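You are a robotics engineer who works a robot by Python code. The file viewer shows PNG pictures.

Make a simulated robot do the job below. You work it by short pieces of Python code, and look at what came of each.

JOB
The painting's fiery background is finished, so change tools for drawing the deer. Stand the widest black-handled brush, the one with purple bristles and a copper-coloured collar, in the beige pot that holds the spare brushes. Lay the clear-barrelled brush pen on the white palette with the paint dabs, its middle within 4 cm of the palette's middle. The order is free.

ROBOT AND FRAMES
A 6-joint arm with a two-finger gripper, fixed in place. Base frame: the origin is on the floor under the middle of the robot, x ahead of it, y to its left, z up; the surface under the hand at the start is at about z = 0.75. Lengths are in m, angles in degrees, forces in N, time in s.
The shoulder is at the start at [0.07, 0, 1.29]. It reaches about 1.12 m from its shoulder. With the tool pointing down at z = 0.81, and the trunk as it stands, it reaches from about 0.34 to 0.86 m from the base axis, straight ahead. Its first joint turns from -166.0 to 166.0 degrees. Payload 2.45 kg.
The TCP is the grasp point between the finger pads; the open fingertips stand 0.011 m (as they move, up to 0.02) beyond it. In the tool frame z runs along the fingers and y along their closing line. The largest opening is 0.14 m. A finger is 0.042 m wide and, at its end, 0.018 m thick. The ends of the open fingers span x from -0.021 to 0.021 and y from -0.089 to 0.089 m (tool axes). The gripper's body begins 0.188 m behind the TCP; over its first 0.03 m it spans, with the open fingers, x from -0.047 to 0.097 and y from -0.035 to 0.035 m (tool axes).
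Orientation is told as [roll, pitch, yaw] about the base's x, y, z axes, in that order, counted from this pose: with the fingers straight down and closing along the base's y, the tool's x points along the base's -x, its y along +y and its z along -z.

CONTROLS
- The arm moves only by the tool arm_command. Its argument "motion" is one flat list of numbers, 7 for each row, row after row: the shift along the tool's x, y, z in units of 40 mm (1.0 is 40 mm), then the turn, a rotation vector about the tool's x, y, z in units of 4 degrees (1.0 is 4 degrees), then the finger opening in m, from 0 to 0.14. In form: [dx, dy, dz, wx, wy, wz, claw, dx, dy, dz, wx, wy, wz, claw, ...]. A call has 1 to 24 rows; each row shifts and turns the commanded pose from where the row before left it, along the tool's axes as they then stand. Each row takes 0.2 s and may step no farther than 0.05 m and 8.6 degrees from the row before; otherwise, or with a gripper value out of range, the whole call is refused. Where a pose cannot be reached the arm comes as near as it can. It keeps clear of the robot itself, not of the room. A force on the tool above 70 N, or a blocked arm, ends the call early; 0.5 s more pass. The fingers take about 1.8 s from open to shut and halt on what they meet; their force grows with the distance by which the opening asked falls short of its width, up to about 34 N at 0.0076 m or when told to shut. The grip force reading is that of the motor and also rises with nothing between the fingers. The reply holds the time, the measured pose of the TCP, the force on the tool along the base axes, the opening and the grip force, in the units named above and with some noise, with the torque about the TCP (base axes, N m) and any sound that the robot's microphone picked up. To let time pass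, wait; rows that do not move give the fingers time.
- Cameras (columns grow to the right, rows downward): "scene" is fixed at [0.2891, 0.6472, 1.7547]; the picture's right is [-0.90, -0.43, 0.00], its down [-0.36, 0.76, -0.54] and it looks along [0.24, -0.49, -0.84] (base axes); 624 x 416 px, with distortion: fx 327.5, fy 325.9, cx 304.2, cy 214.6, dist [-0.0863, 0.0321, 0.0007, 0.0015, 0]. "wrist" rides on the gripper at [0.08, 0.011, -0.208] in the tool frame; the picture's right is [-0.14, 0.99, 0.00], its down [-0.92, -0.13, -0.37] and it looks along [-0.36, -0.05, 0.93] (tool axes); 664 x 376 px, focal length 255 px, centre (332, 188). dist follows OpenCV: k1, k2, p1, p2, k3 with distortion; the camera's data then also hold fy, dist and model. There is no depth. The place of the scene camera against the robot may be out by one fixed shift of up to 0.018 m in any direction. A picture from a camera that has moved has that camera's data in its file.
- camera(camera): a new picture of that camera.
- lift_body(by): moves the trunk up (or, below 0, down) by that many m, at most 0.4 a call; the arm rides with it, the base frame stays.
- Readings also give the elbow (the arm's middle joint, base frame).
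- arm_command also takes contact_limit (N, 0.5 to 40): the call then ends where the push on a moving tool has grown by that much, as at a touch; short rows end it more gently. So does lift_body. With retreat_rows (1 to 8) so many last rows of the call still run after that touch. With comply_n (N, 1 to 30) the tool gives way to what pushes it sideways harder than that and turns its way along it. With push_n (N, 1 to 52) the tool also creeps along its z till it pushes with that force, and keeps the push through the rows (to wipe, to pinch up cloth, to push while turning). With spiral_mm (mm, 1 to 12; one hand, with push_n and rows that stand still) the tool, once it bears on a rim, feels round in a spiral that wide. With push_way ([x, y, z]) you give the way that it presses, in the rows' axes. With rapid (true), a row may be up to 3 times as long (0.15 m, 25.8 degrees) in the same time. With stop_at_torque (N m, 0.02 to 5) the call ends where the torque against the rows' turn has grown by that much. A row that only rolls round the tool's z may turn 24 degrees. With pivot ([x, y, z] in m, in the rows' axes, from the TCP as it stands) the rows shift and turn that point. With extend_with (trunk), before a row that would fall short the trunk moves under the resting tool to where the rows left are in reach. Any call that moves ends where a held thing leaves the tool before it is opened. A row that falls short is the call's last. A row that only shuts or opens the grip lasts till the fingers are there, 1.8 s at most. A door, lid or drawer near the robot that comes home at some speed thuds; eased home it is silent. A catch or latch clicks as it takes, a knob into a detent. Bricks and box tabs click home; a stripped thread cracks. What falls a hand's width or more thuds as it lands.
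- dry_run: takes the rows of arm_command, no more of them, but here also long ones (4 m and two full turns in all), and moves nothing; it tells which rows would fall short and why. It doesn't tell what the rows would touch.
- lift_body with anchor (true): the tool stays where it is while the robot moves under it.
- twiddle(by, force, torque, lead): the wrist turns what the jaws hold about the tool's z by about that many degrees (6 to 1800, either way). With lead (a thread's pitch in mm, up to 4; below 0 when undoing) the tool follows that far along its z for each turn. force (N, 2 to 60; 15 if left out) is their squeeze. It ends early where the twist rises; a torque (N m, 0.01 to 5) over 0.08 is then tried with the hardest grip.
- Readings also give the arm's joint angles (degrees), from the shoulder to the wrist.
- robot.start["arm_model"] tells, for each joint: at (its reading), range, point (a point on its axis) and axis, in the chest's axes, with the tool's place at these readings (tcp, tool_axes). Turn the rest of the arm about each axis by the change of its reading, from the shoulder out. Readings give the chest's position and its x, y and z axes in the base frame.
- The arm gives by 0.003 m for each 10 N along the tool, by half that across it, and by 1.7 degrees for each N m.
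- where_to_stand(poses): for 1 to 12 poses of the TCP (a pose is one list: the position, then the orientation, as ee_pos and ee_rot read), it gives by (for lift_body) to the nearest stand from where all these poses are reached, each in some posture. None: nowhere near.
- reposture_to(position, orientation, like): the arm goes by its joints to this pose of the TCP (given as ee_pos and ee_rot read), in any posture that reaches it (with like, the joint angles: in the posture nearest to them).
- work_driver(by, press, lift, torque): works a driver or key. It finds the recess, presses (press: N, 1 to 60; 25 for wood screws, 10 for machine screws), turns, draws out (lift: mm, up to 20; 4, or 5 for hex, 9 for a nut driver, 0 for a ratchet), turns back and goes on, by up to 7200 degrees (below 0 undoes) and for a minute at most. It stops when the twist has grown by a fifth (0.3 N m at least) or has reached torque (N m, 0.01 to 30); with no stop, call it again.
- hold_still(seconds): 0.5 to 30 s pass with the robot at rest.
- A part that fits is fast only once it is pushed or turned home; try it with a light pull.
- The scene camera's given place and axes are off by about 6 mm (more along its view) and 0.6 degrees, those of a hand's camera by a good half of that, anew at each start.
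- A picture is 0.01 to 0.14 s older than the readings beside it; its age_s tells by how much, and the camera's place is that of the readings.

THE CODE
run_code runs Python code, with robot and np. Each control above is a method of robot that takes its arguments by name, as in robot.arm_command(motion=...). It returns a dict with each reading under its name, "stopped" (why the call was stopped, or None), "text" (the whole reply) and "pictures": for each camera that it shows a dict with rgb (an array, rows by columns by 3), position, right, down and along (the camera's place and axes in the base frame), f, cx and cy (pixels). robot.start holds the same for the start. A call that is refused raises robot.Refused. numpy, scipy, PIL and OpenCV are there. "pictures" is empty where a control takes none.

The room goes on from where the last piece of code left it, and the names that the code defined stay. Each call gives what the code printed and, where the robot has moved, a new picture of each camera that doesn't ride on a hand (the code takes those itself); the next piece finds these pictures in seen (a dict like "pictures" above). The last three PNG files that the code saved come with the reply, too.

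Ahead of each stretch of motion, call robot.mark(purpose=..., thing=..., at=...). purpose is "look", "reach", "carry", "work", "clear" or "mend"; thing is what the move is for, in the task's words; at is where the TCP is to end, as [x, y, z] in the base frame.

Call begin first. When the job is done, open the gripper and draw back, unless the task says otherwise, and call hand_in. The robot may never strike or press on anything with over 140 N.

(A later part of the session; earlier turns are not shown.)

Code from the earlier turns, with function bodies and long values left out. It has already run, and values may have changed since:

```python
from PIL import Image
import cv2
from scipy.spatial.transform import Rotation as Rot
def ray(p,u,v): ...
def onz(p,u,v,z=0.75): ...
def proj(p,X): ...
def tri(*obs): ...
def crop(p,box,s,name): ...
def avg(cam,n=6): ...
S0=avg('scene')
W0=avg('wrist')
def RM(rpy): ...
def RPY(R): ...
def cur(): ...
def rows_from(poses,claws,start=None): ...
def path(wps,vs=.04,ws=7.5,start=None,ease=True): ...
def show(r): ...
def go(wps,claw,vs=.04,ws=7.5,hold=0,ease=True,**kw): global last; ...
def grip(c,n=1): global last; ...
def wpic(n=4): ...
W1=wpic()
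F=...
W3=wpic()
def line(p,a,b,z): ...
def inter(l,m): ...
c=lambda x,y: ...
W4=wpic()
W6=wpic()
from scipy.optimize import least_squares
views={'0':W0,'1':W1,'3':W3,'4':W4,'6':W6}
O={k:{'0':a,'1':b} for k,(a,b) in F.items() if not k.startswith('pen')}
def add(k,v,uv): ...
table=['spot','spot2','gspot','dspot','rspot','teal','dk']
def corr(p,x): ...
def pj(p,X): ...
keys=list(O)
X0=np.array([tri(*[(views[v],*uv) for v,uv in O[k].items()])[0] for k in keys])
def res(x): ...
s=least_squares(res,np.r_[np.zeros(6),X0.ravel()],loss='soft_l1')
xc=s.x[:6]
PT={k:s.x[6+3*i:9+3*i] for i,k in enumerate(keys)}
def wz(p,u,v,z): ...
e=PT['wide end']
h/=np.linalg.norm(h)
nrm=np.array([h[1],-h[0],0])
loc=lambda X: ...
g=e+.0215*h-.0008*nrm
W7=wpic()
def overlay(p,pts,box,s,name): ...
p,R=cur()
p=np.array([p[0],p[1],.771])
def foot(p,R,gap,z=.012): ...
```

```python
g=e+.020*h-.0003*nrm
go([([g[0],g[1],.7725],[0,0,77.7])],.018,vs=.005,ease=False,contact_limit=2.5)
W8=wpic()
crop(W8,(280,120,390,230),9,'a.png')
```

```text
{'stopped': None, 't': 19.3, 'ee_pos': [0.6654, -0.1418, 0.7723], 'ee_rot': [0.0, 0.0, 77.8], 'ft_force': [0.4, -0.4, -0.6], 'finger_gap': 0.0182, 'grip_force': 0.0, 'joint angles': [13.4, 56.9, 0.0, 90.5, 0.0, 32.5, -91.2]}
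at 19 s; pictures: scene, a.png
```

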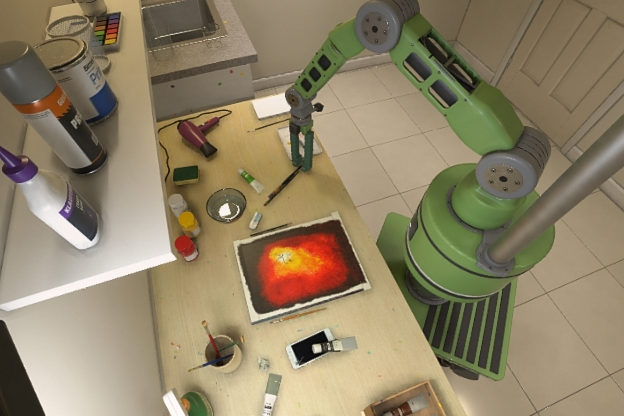

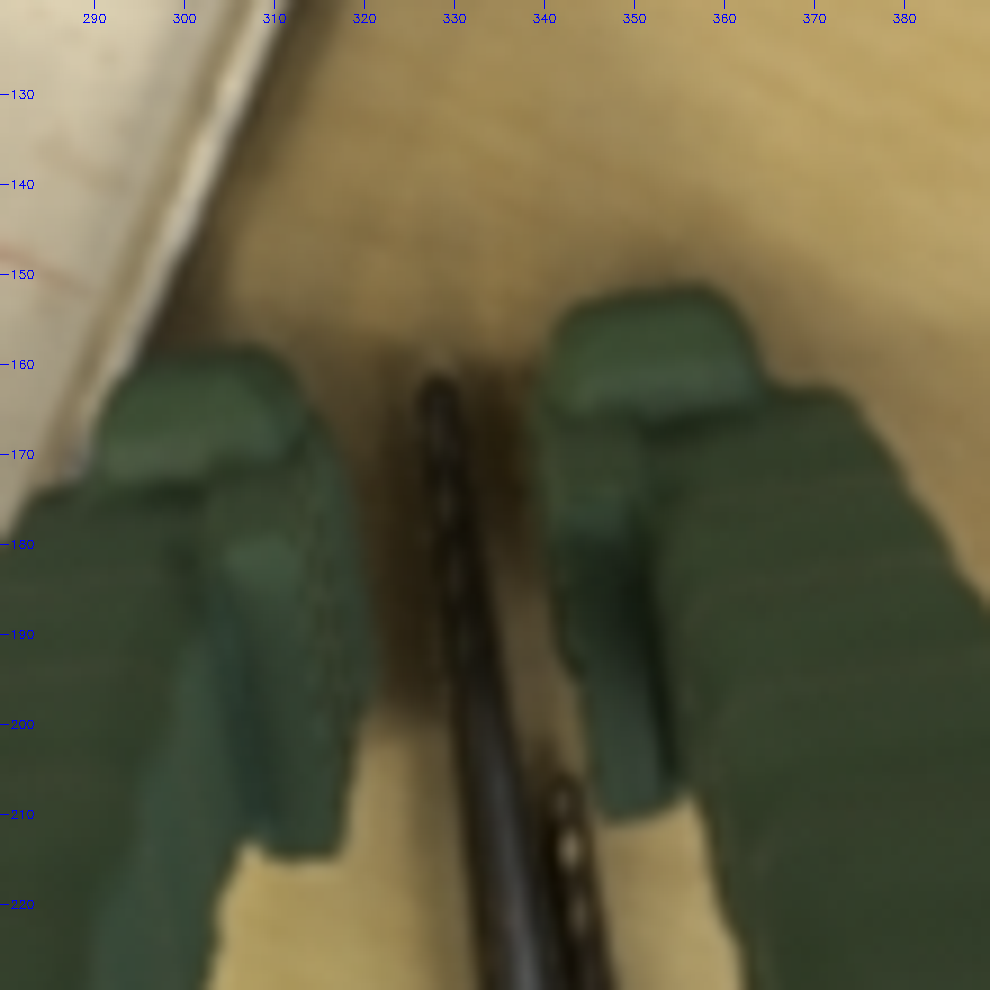

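```python
grip(0.0,1)
W9=wpic()
p0=cur()[0]
robot.mark(purpose='carry',thing='widest black-handled brush',at=[.615,-.13,.772])
go([([p0[0]+.0005,p0[1],.795],[0,0,77.7])],0.0,vs=.012)
W10=wpic()
crop(W9,(280,140,400,376),4,'a.png')
crop(W10,(280,140,400,376),4,'b.png')
crop(avg('scene'),(250,115,365,215),8,'c.png')
```

```text
{'stopped': None, 't': 20.5, 'ee_pos': [0.6653, -0.1418, 0.7727], 'ee_rot': [-0.1, 0.0, 77.8], 'ft_force': [-0.5, -0.9, 0.9], 'finger_gap': 0.0003, 'grip_force': 28.4, 'joint angles': [13.4, 56.9, 0.0, 90.6, 0.0, 32.5, -91.2]}
{'stopped': 'stopped in row 3: the held thing left the tool; the commanded pose is now the measured one', 't': 21.5, 'ee_pos': [0.6636, -0.1412, 0.7813], 'ee_rot': [-0.1, 0.0, 77.8], 'ft_force': [0.1, 0.0, 0.0], 'finger_gap': 0.0003, 'grip_force': 30.4, 'joint angles': [13.4, 55.9, 0.0, 91.0, 0.0, 33.0, -91.1]}
at 21 s; pictures: scene, a.png, b.png, c.png
```

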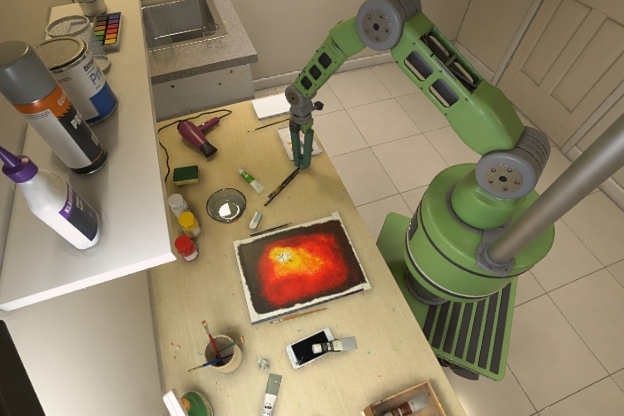

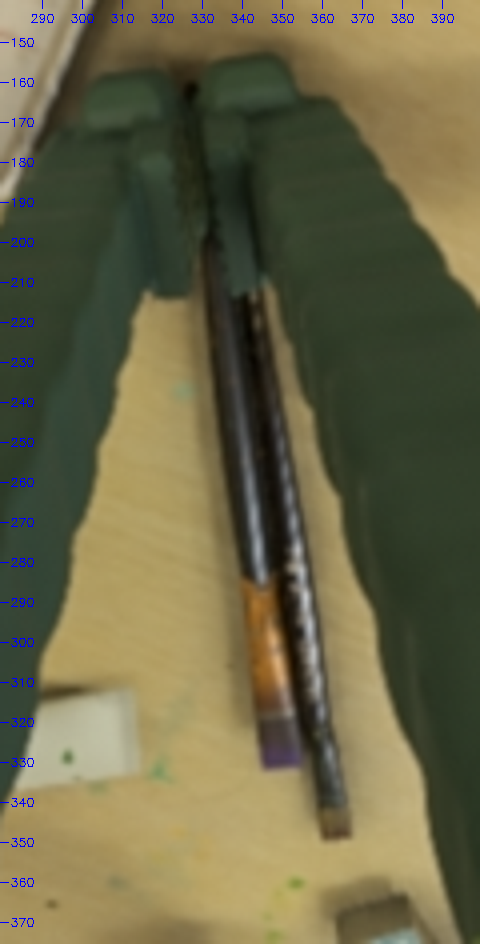

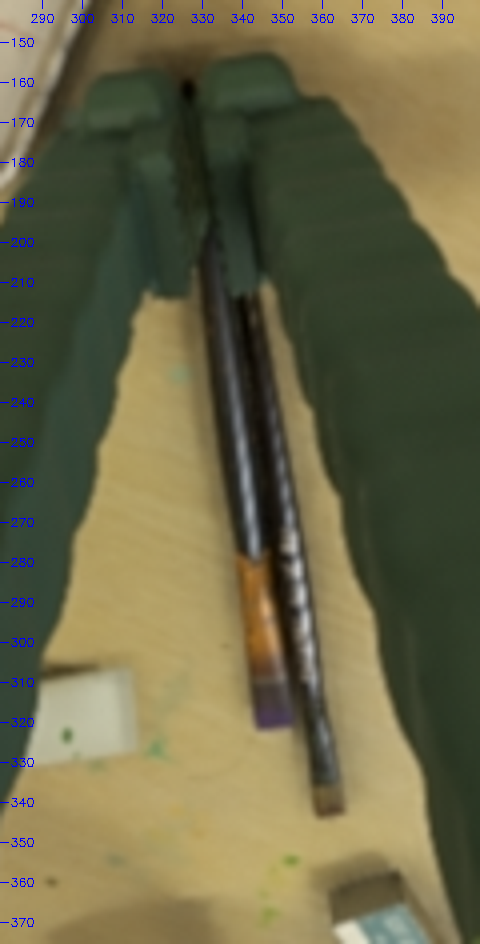

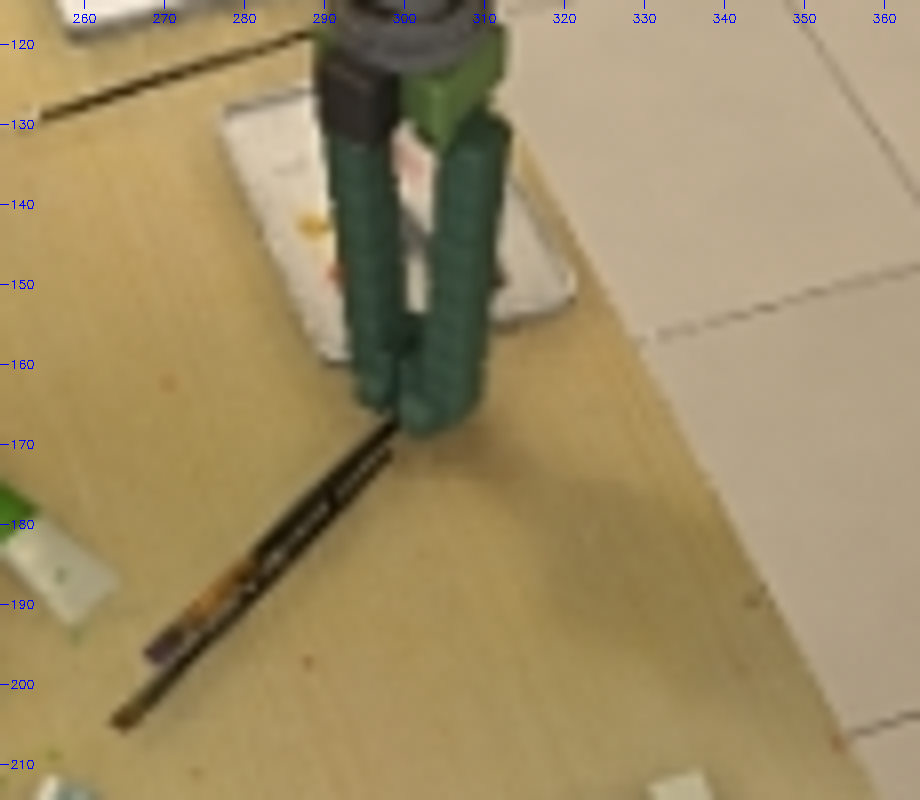

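```python
S1=avg('scene',10)
def enh(p,g=.55):
    q=dict(p);q['rgb']=(255*(p['rgb']/255.)**g).astype(np.uint8);return q
W10=wpic(10)
crop(S0,(258,155,312,210),12,'t0.png');crop(S1,(258,155,312,210),12,'t1.png')
Image.fromarray(np.hstack([np.array(Image.open(f)) for f in('t0.png','t1.png')])).save('a.png')
for i,w in enumerate((W8,W9,W10)):crop(enh(w),(310,145,355,240),10,f't{i}.png')
Image.fromarray(np.hstack([np.array(Image.open(f't{i}.png')) for i in range(3)])).save('b.png')
for i,w in enumerate((W8,W9,W10)):crop(enh(w,.8),(330,265,375,360),10,f't{i}.png')
Image.fromarray(np.hstack([np.array(Image.open(f't{i}.png')) for i in range(3)])).save('c.png')
for w in(W8,W9,W10):
    print([np.round(pj(corr(w,xc),PT[k]),1).tolist() for k in('wide end','collar','wide tip','thin tip','gspot')])
```

```text
[[327.6, 162.1], [345.0, 284.5], [351.0, 327.8], [362.9, 350.3], [353.4, 360.8]]
[[327.6, 162.0], [344.9, 284.2], [350.9, 327.6], [362.8, 350.0], [353.3, 360.5]]
[[326.9, 158.4], [343.7, 278.1], [349.7, 321.0], [361.3, 343.3], [352.1, 353.9]]
at 21 s; pictures: t1.png, t2.png, c.png
```

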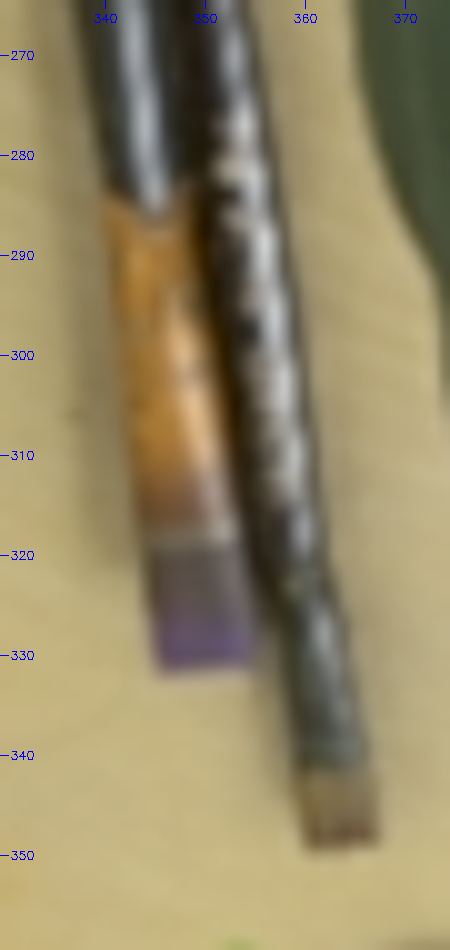

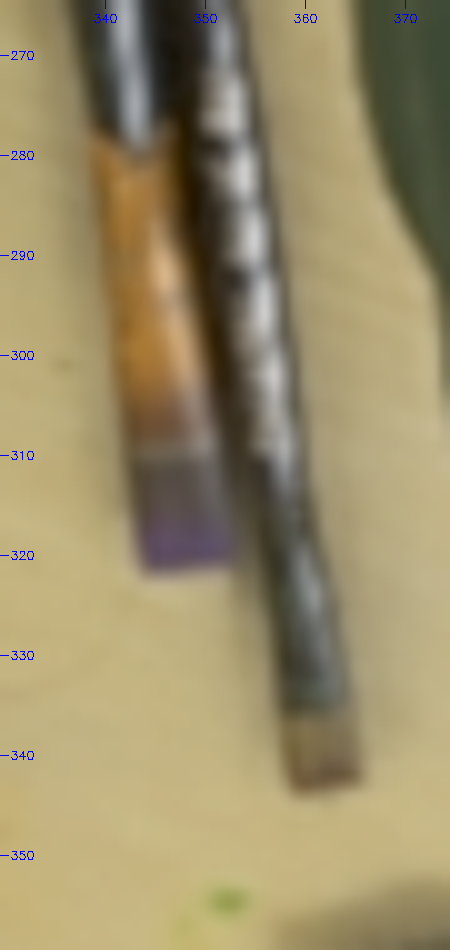

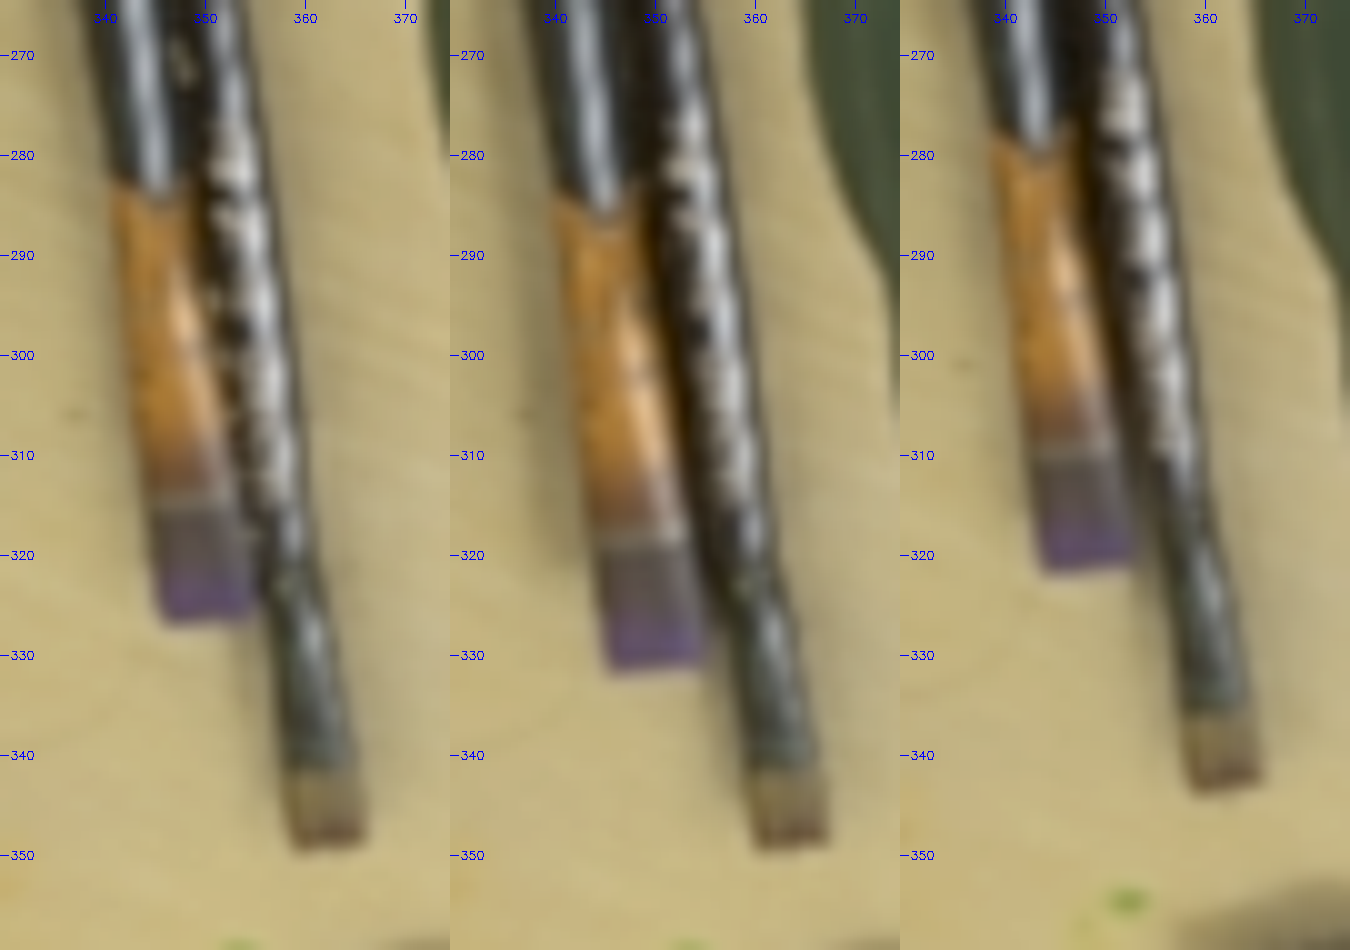

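View /workdir/runs/start0/a.png

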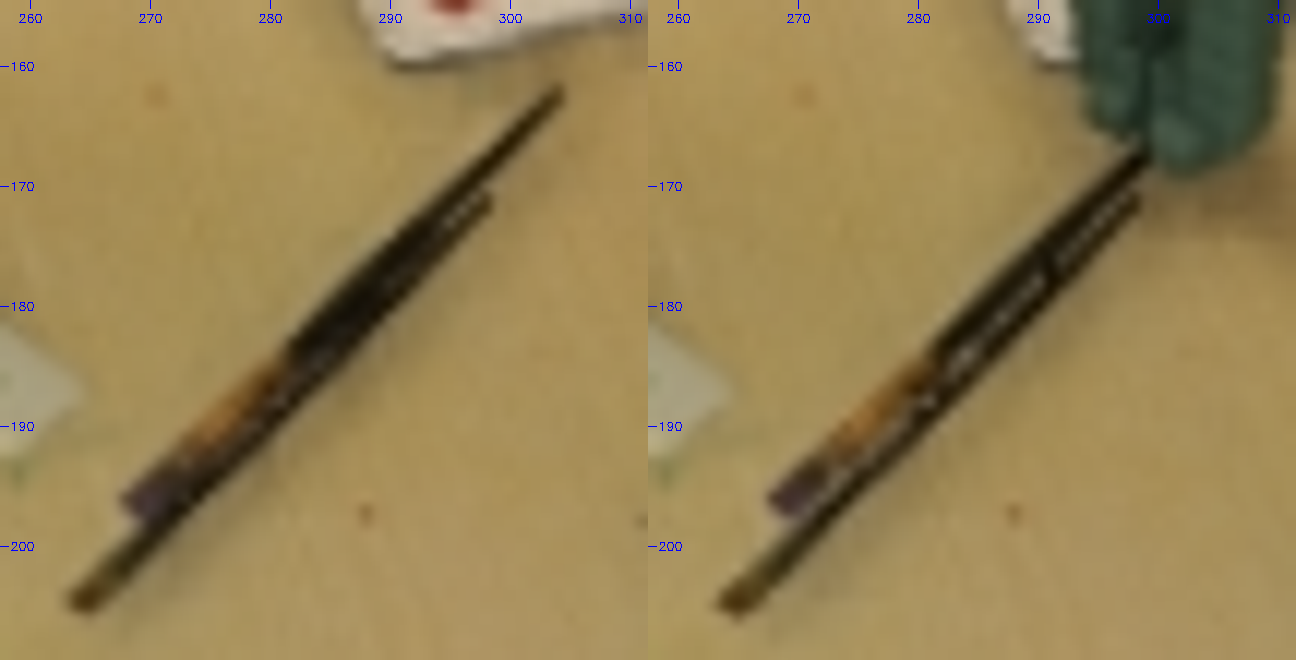

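View /workdir/runs/start0/b.png

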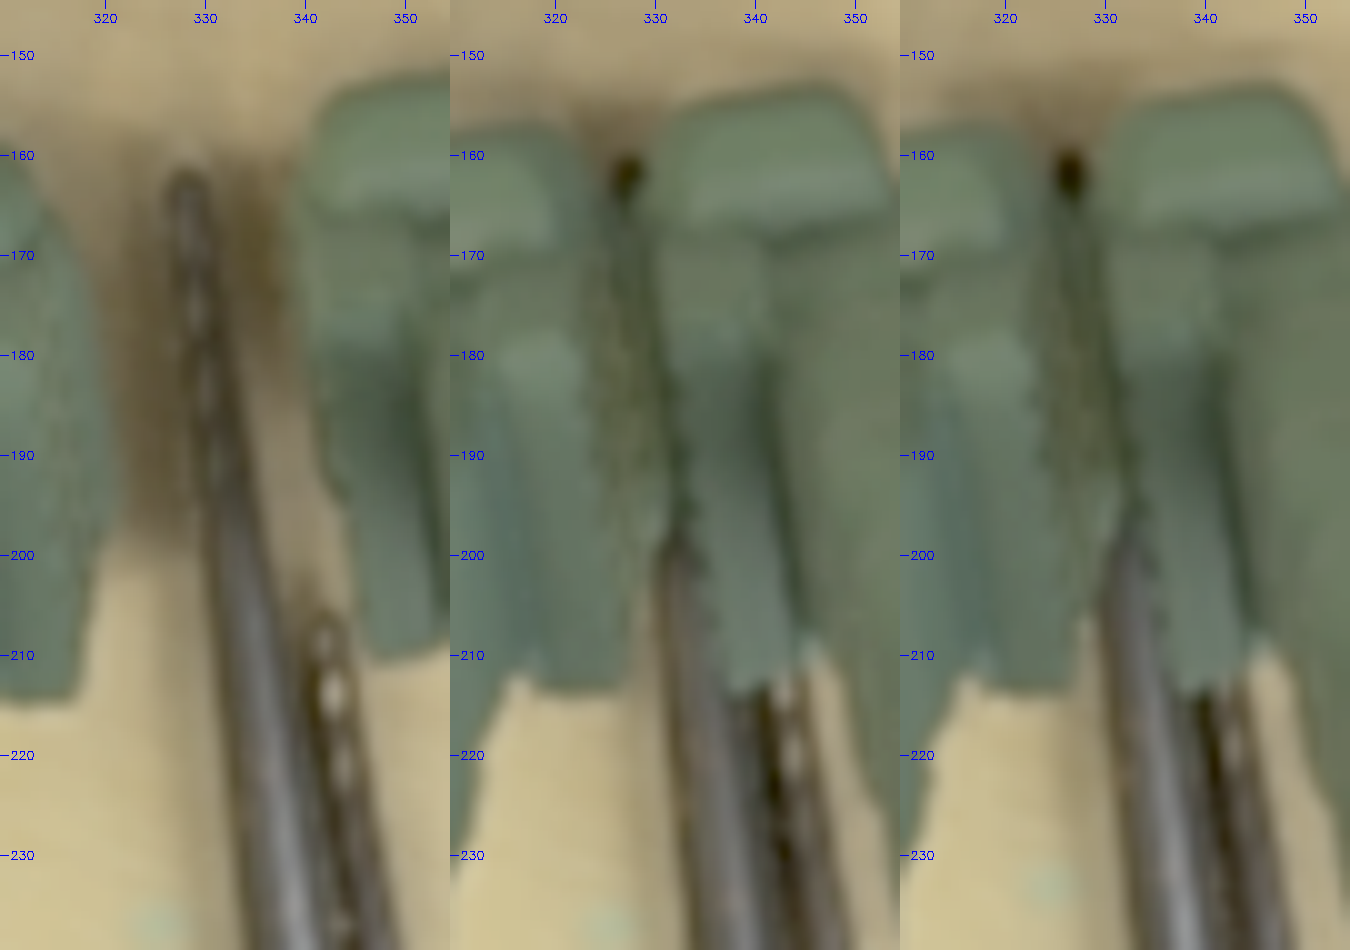

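```python
g=e+.0225*h+.0008*nrm
robot.mark(purpose='mend',thing='widest black-handled brush',at=[g[0],g[1],.770])
grip(.018,1)
go([([g[0],g[1],.776],[0,0,77.7]),([g[0],g[1],.765],[0,0,77.7])],.018,vs=.003,ease=False,contact_limit=4)
r=robot.camera(camera='wrist');print(r['text'])
W11=wpic(8)
crop(enh(W11),(280,130,390,240),9,'a.png')
```

```text
{'stopped': None, 't': 22.2, 'ee_pos': [0.6635, -0.1412, 0.7815], 'ee_rot': [-0.1, 0.0, 77.8], 'ft_force': [0.2, -0.5, -0.1], 'finger_gap': 0.0178, 'grip_force': 0.0, 'joint angles': [13.4, 55.8, 0.0, 91.2, 0.0, 32.9, -91.1]}
{'stopped': "stopped in row 7: the force on the tool changed by as much as was asked; the commanded pose now lies on the row's line, as far along as the tool got", 't': 24.2, 'ee_pos': [0.6657, -0.1363, 0.7692], 'ee_rot': [0.0, 0.0, 77.8], 'ft_force': [0.0, 0.4, 0.7], 'finger_gap': 0.0178, 'grip_force': 0.0, 'joint angles': [12.9, 57.2, 0.0, 90.4, 0.0, 32.4, -90.7]}
taken
at 24 s; pictures: scene, a.png
```

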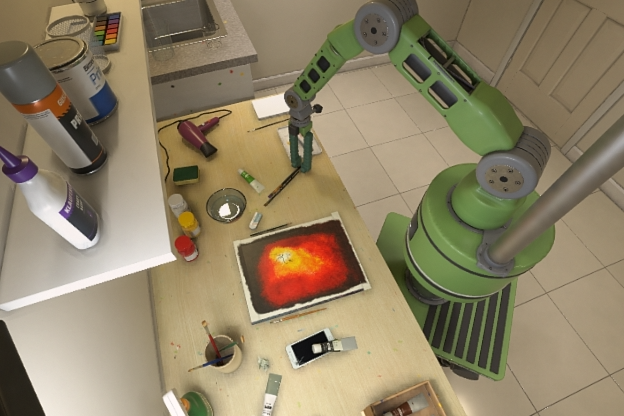

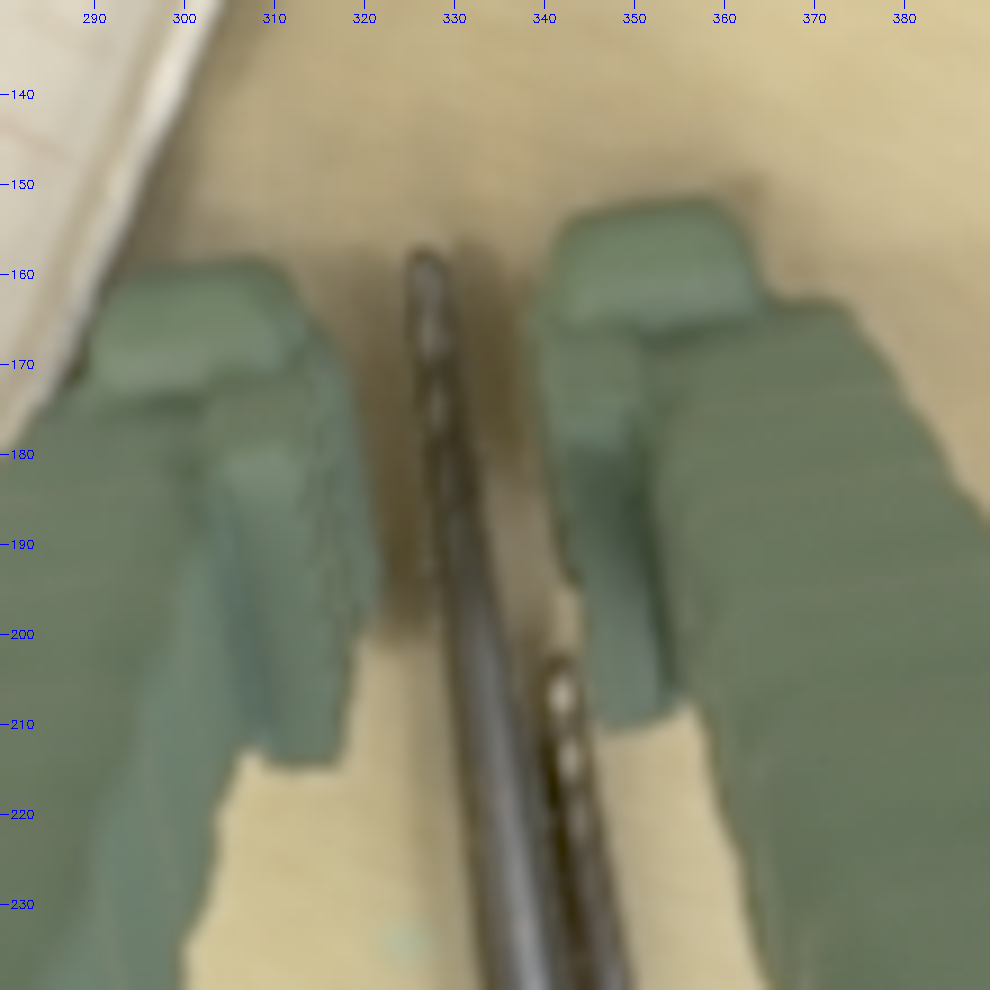

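```python
grip(0.0,1)
W12=wpic(8)
crop(enh(W12,.7),(280,140,400,376),5,'a.png')
```

```text
{'stopped': None, 't': 25.4, 'ee_pos': [0.6657, -0.1367, 0.7717], 'ee_rot': [-0.1, 0.0, 77.8], 'ft_force': [0.1, -0.1, 3.4], 'finger_gap': 0.0024, 'grip_force': 30.0, 'joint angles': [12.9, 57.1, 0.0, 90.4, 0.0, 32.4, -90.7]}
at 25 s; pictures: scene, a.png
```

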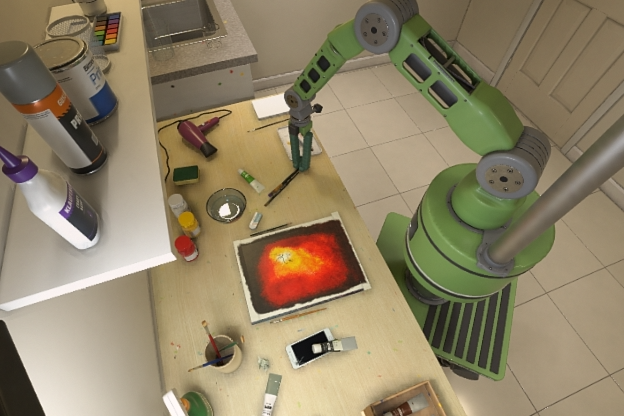

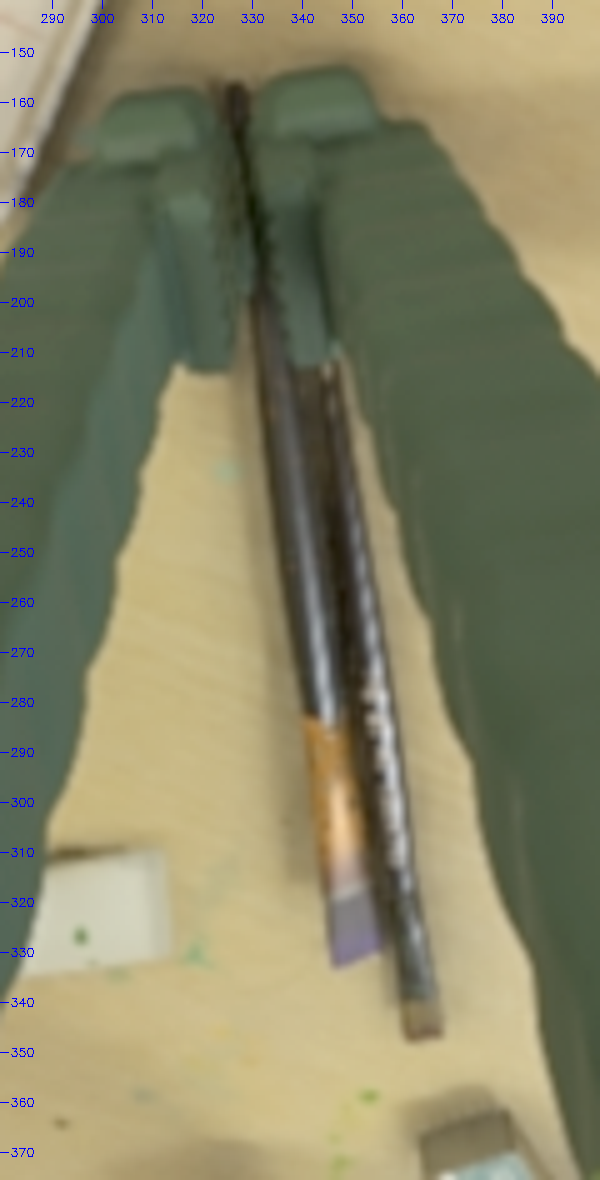

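```python
p0=cur()[0]
robot.mark(purpose='carry',thing='widest black-handled brush',at=[.615,-.13,.772])
go([([p0[0],p0[1],.792],[0,0,77.7])],0.0,vs=.008)
W13=wpic(8)
crop(enh(W13,.7),(280,140,400,376),5,'a.png')
crop(avg('scene'),(250,115,365,215),8,'c.png')
```

```text
{'stopped': 'stopped in row 4: the held thing left the tool; the commanded pose is now the measured one', 't': 26.5, 'ee_pos': [0.6638, -0.137, 0.7783], 'ee_rot': [0.0, 0.0, 77.8], 'ft_force': [0.0, 0.3, 0.2], 'finger_gap': 0.0, 'grip_force': 32.1, 'joint angles': [13.0, 56.2, 0.0, 91.0, 0.0, 32.9, -90.8]}
at 26 s; pictures: scene, a.png, c.png
```

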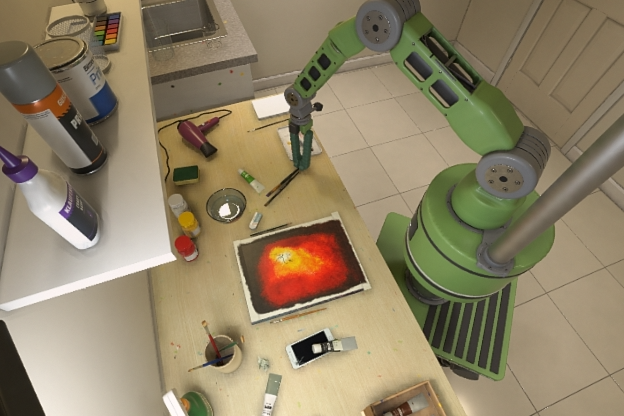

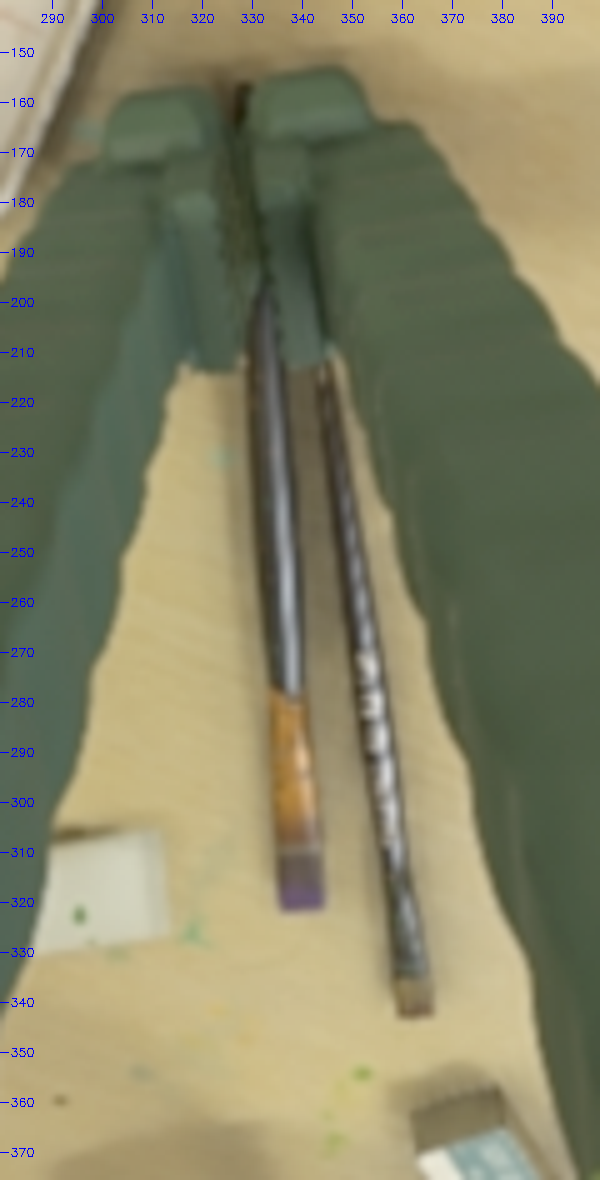

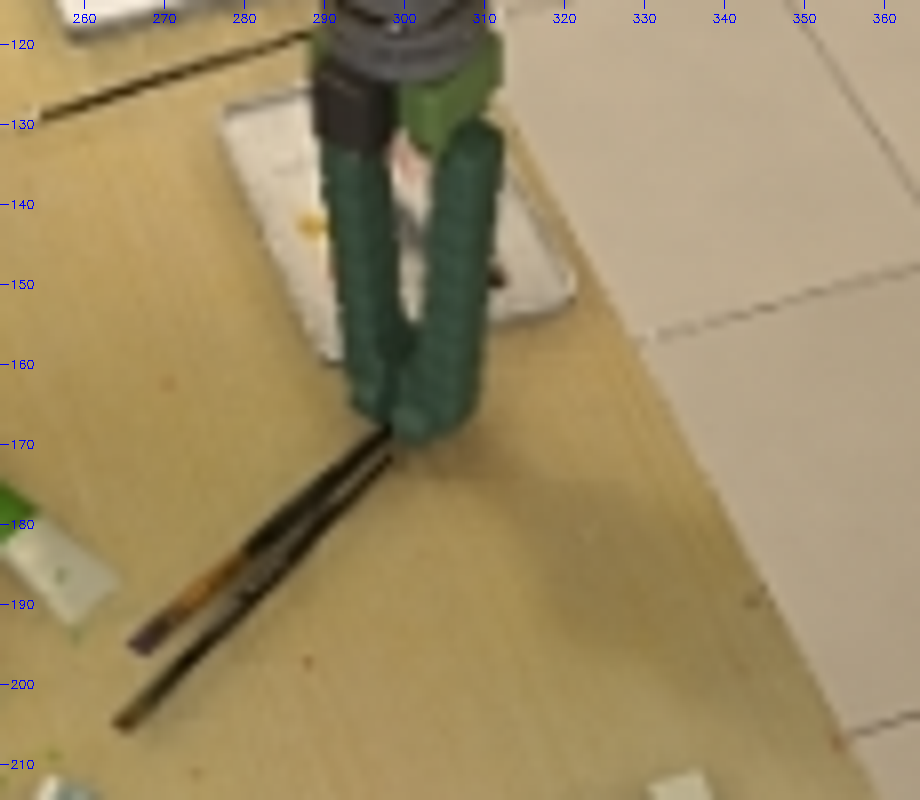

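```python
def edges(w,v,u0,u1):
    row=w['rgb'][v-1:v+2,u0:u1].astype(float).mean(0);return row
crop(W13,(305,190,385,350),8,'a.png')
for k,uv,z in[('wide end',(328.2,156.5),.7565),('wide200',(332.7,205),.756),('wide240',(335.2,240),.7555),('collar',(337.4,278),.7555),('tip',(339.8,321.6),.7535),
  ('thin212',(344.8,213),.754),('thin250',(350,250),.754),('thin280',(354.3,280),.754),('thintip',(362.5,343),.754),('tubeA',(312,305.3),.752),('tubeB',(313,326.3),.752)]:
    print(k,loc(wz(W13,*uv,z)))
for v in(205,220,235,250,265,275,285,300):
    g_=W13['rgb'][v-1:v+2,322:366].astype(float).mean((0,2));print(v,g_.round().astype(int).tolist())
```

```text
wide end [ 0.0017 -0.0017  0.7565]
wide200 [0.0525 0.0005 0.756 ]
wide240 [0.0946 0.0032 0.7555]
collar [0.146  0.007  0.7555]
tip [0.2168 0.0125 0.7535]
thin212 [ 0.0642 -0.0106  0.754 ]
thin250 [ 0.1106 -0.0113  0.754 ]
thin280 [ 0.1528 -0.012   0.754 ]
thintip [ 0.2585 -0.0128  0.754 ]
tubeA [0.1868 0.0434 0.752 ]
tubeB [0.2222 0.0477 0.752 ]
205 [49, 50, 51, 52, 50, 46, 44, 34, 28, 33, 41, 51, 45, 41, 46, 54, 57, 56, 56, 58, 55, 42, 26, 28, 37, 41, 46, 49, 53, 52, 52, 54, 54, 55, 55, 54, 54, 54, 54, 53, 53, 53, 53, 53]
220 [113, 103, 96, 88, 84, 83, 76, 51, 38, 40, 44, 58, 74, 64, 40, 38, 52, 53, 51, 52, 50, 36, 31, 40, 35, 45, 73, 81, 65, 49, 51, 50, 50, 55, 52, 48, 49, 49, 50, 51, 51, 52, 52, 52]
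235 [133, 129, 118, 104, 95, 95, 93, 75, 44, 29, 35, 40, 62, 90, 88, 55, 33, 45, 58, 62, 62, 63, 58, 36, 26, 40, 50, 45, 71, 109, 118, 112, 87, 57, 48, 53, 52, 47, 47, 50, 52, 50, 48, 47]
250 [136, 136, 133, 124, 111, 101, 99, 95, 75, 45, 30, 32, 37, 71, 116, 125, 81, 42, 52, 64, 66, 68, 69, 69, 60, 37, 27, 45, 68, 69, 62, 91, 115, 119, 121, 123, 110, 74, 49, 45, 47, 51, 49, 45]
265 [141, 139, 138, 135, 130, 121, 110, 103, 100, 91, 59, 32, 33, 41, 77, 120, 121, 75, 48, 70, 77, 77, 76, 76, 75, 74, 64, 38, 28, 48, 94, 120, 85, 75, 109, 120, 122, 125, 130, 134, 137, 135, 114, 73]
275 [140, 139, 138, 136, 134, 129, 122, 116, 110, 109, 103, 73, 42, 37, 48, 102, 141, 102, 60, 79, 92, 95, 95, 95, 93, 93, 94, 84, 50, 43, 74, 122, 154, 112, 61, 85, 110, 117, 122, 127, 131, 136, 141, 130]
285 [145, 142, 140, 140, 139, 137, 134, 128, 120, 109, 98, 85, 67, 78, 95, 96, 99, 105, 85, 68, 85, 97, 99, 98, 99, 101, 99, 95, 87, 57, 32, 50, 88, 136, 159, 106, 77, 112, 124, 128, 133, 136, 138, 140]
300 [148, 147, 147, 146, 146, 144, 141, 137, 133, 125, 115, 104, 81, 74, 85, 92, 93, 98, 117, 136, 121, 96, 104, 113, 115, 116, 116, 116, 115, 113, 108, 88, 57, 68, 101, 142, 162, 110, 87, 124, 133, 131, 135, 139]
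at 26 s; pictures: a.png
```

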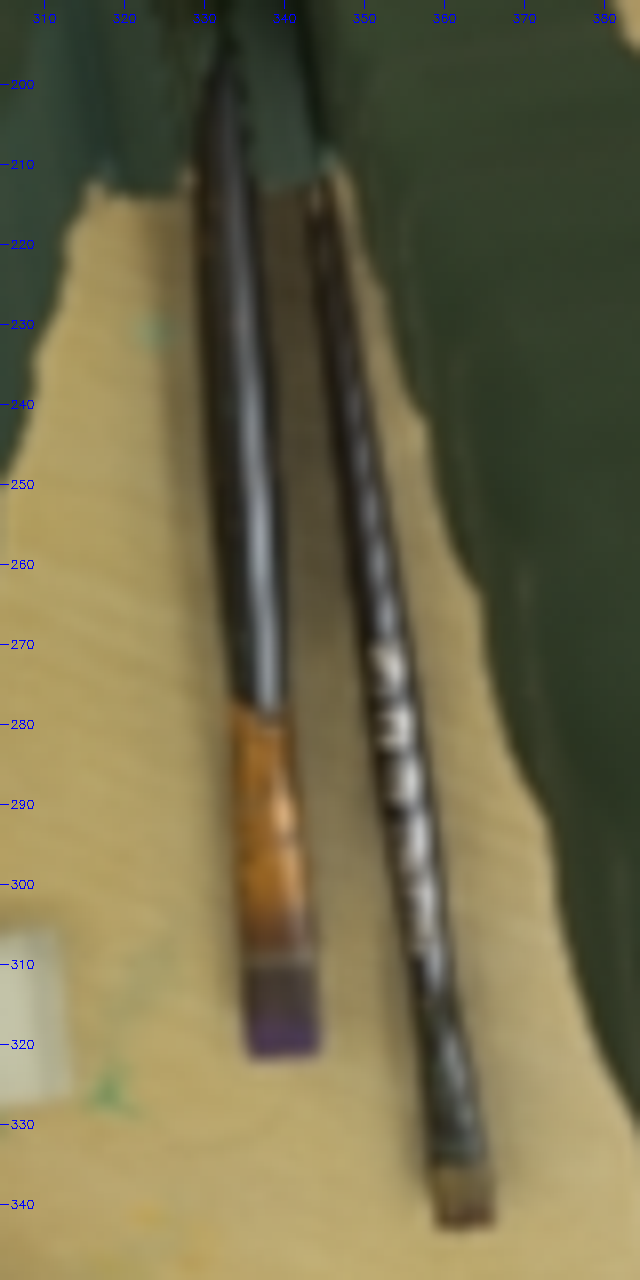

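```python
g=e+.0235*h-.0005*nrm
robot.mark(purpose='mend',thing='widest black-handled brush',at=[g[0],g[1],.770])
grip(.014,1)
go([([g[0],g[1],.7694],[0,0,75])],.014,vs=.004,ease=False,contact_limit=4)
grip(.005,2)
W14=wpic(8)
crop(enh(W14,.7),(280,140,400,376),5,'a.png')
```

```text
{'stopped': None, 't': 27.4, 'ee_pos': [0.664, -0.1371, 0.7781], 'ee_rot': [0.0, 0.0, 77.8], 'ft_force': [0.3, -0.1, 0.1], 'finger_gap': 0.0141, 'grip_force': 0.1, 'joint angles': [13.0, 56.2, 0.0, 90.9, 0.0, 32.8, -90.8]}
{'stopped': None, 't': 28.4, 'ee_pos': [0.6644, -0.1356, 0.7702], 'ee_rot': [-0.1, 0.0, 75.1], 'ft_force': [-0.1, 0.3, -0.3], 'finger_gap': 0.0141, 'grip_force': 0.1, 'joint angles': [12.9, 57.1, 0.0, 90.6, 0.0, 32.2, -87.9]}
{'stopped': None, 't': 29.4, 'ee_pos': [0.6645, -0.1356, 0.7702], 'ee_rot': [-0.1, 0.0, 75.1], 'ft_force': [-0.4, 0.0, -0.1], 'finger_gap': 0.0057, 'grip_force': 0.0, 'joint angles': [12.9, 57.1, 0.0, 90.6, 0.0, 32.2, -87.9]}
at 29 s; pictures: scene, a.png
```

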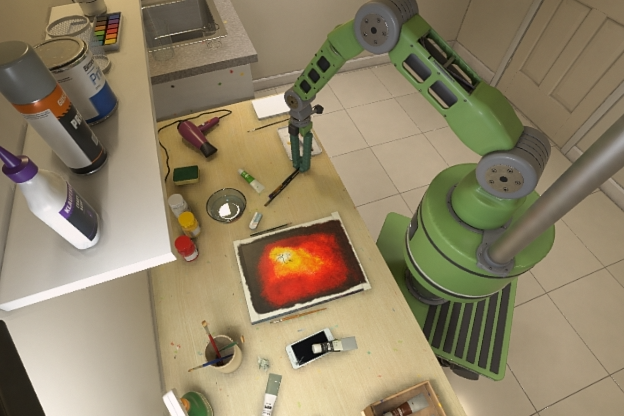

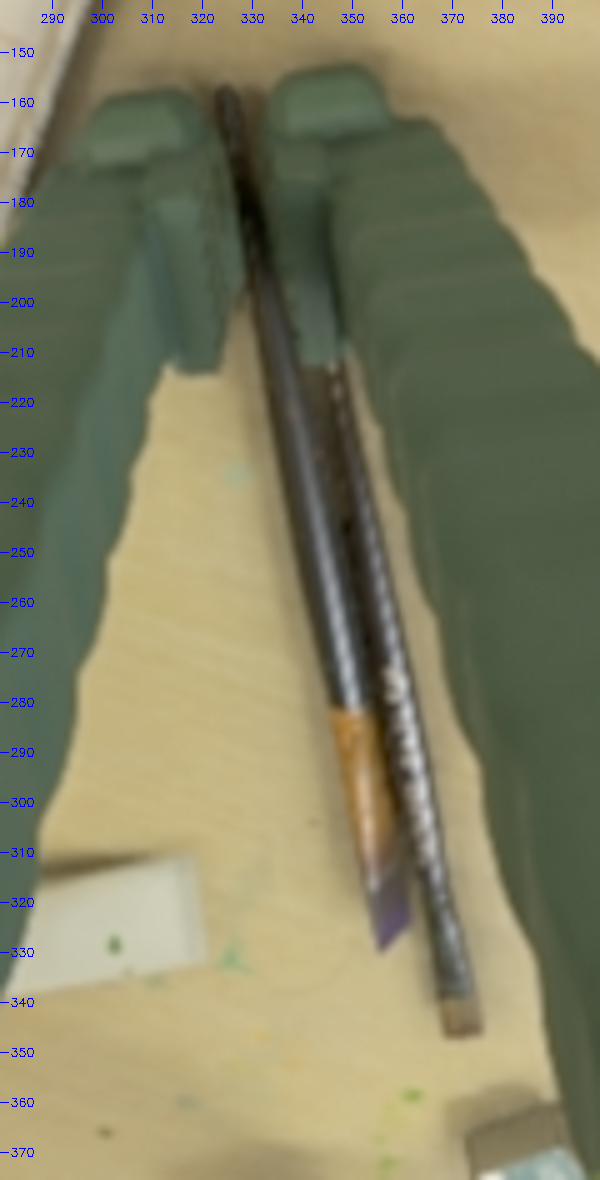

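```python
for k,uv,z in[('wide end',(324.8,157),.7565),('wide240',(341.5,240),.7555),('collar',(350,282),.7555),('tip',(358.6,326.5),.755)]:
    print(k,loc(wz(W14,*uv,z)))
g=e+.0255*h+.009*nrm
robot.mark(purpose='work',thing='widest black-handled brush',at=[g[0],g[1],.770])
go([([g[0],g[1],.7697],[0,0,66])],.005,vs=.003,ws=1.8)
W15=wpic(8)
crop(enh(W15,.7),(280,140,420,376),5,'a.png')
```

```text
wide end [-0.0007 -0.0001  0.7565]
wide240 [ 0.0895 -0.0006  0.7555]
collar [ 0.1454 -0.001   0.7555]
tip [ 0.2155 -0.001   0.755 ]
{'stopped': None, 't': 31.2, 'ee_pos': [0.6757, -0.1376, 0.7696], 'ee_rot': [0.1, 0.0, 66.0], 'ft_force': [-0.6, 0.1, 2.3], 'finger_gap': 0.0057, 'grip_force': 0.0, 'joint angles': [12.7, 58.1, 0.0, 88.1, 0.0, 33.8, -78.7]}
at 31 s; pictures: scene, a.png
```

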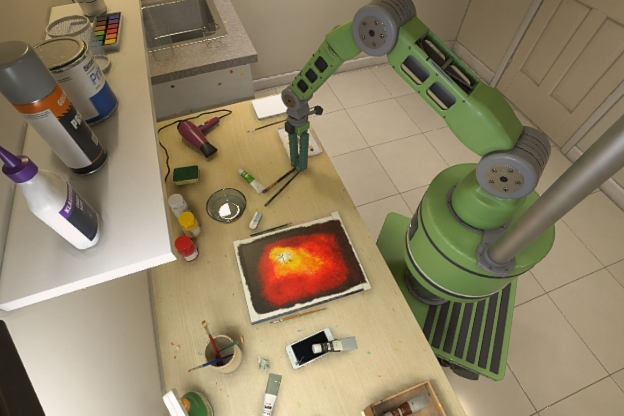

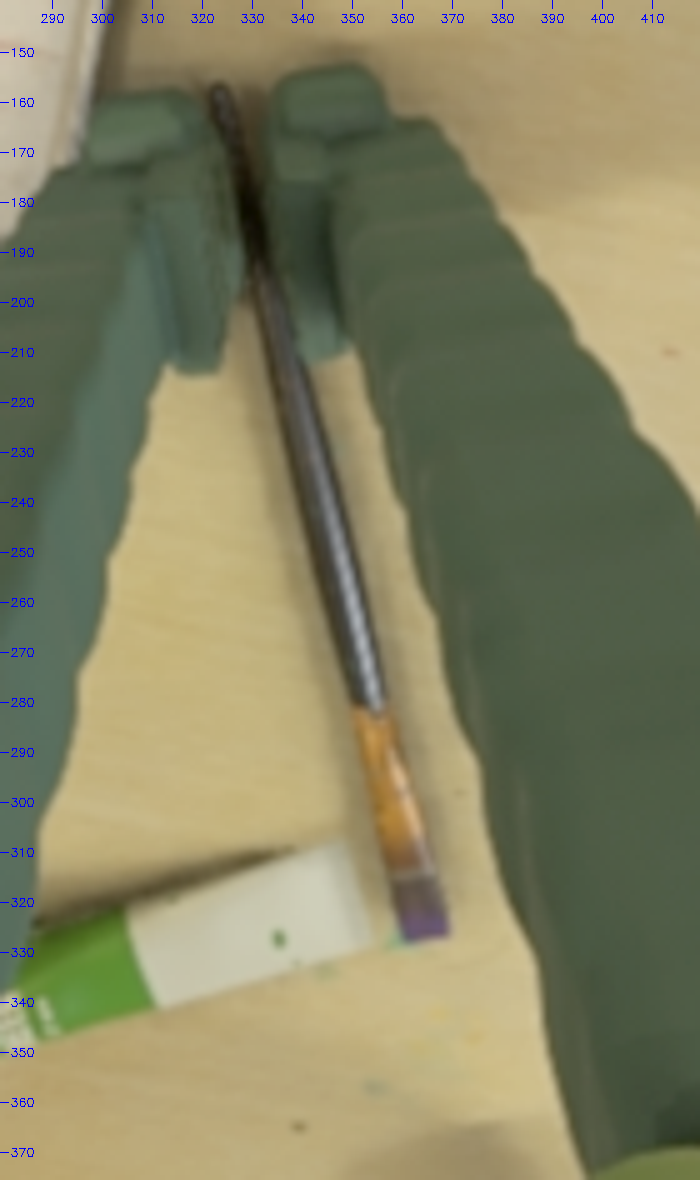

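```python
Q={}
for k,uv,z in[('end',(323,156.5),.7565),('w240',(343.6,240),.7555),('collar',(353.8,282),.7555),('tip',(364.8,327.4),.7535)]:
    Q[k]=wz(W15,*uv,z);print(k,Q[k],loc(Q[k]))
h2=Q['tip']-Q['end'];h2[2]=0;h2/=np.linalg.norm(h2);n2=np.array([h2[1],-h2[0],0]);yaw2=np.degrees(np.arctan2(h2[1],h2[0]));print(yaw2)
g=Q['end']+.134*h2+.0015*n2;print(g,loc(g))
p0=cur()[0]
robot.mark(purpose='reach',thing='widest black-handled brush',at=[g[0],g[1],.770])
wps=[([p0[0],p0[1],.786],[0,0,66.5]),([(p0[0]+g[0])/2,(p0[1]+g[1])/2,.797],[0,0,69]),([g[0],g[1],.788],[0,0,yaw2])]
n=len(path(wps,vs=.02))
go(wps,[.009]*2+[.018]*(n-2),vs=.02)
W16=wpic(8)
p,R=cur();p=np.array([p[0],p[1],.770])
overlay(enh(W16,.8),foot(p,R,.018,.014),(270,70,420,300),6,'a.png')
crop(avg('scene'),(235,145,335,225),9,'c.png')
```

```text
end [ 0.6684 -0.1602  0.7565] [0.0006 0.0085 0.7565]
w240 [ 0.6979 -0.074   0.7555] [0.0911 0.0189 0.7555]
collar [ 0.7162 -0.0207  0.7555] [0.147  0.0254 0.7555]
tip [0.7404 0.0492 0.7535] [0.2205 0.0343 0.7535]
71.02128744703816
[ 0.7134 -0.034   0.7565] [0.1335 0.0256 0.7565]
{'stopped': None, 't': 33.2, 'ee_pos': [0.7146, -0.0325, 0.7861], 'ee_rot': [0.0, 0.0, 70.7], 'ft_force': [0.2, -0.1, -0.9], 'finger_gap': 0.0178, 'grip_force': 0.1, 'joint angles': [3.0, 58.4, 0.0, 83.5, 0.0, 38.0, -73.7]}
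at 33 s; pictures: scene, a.png, c.png
```

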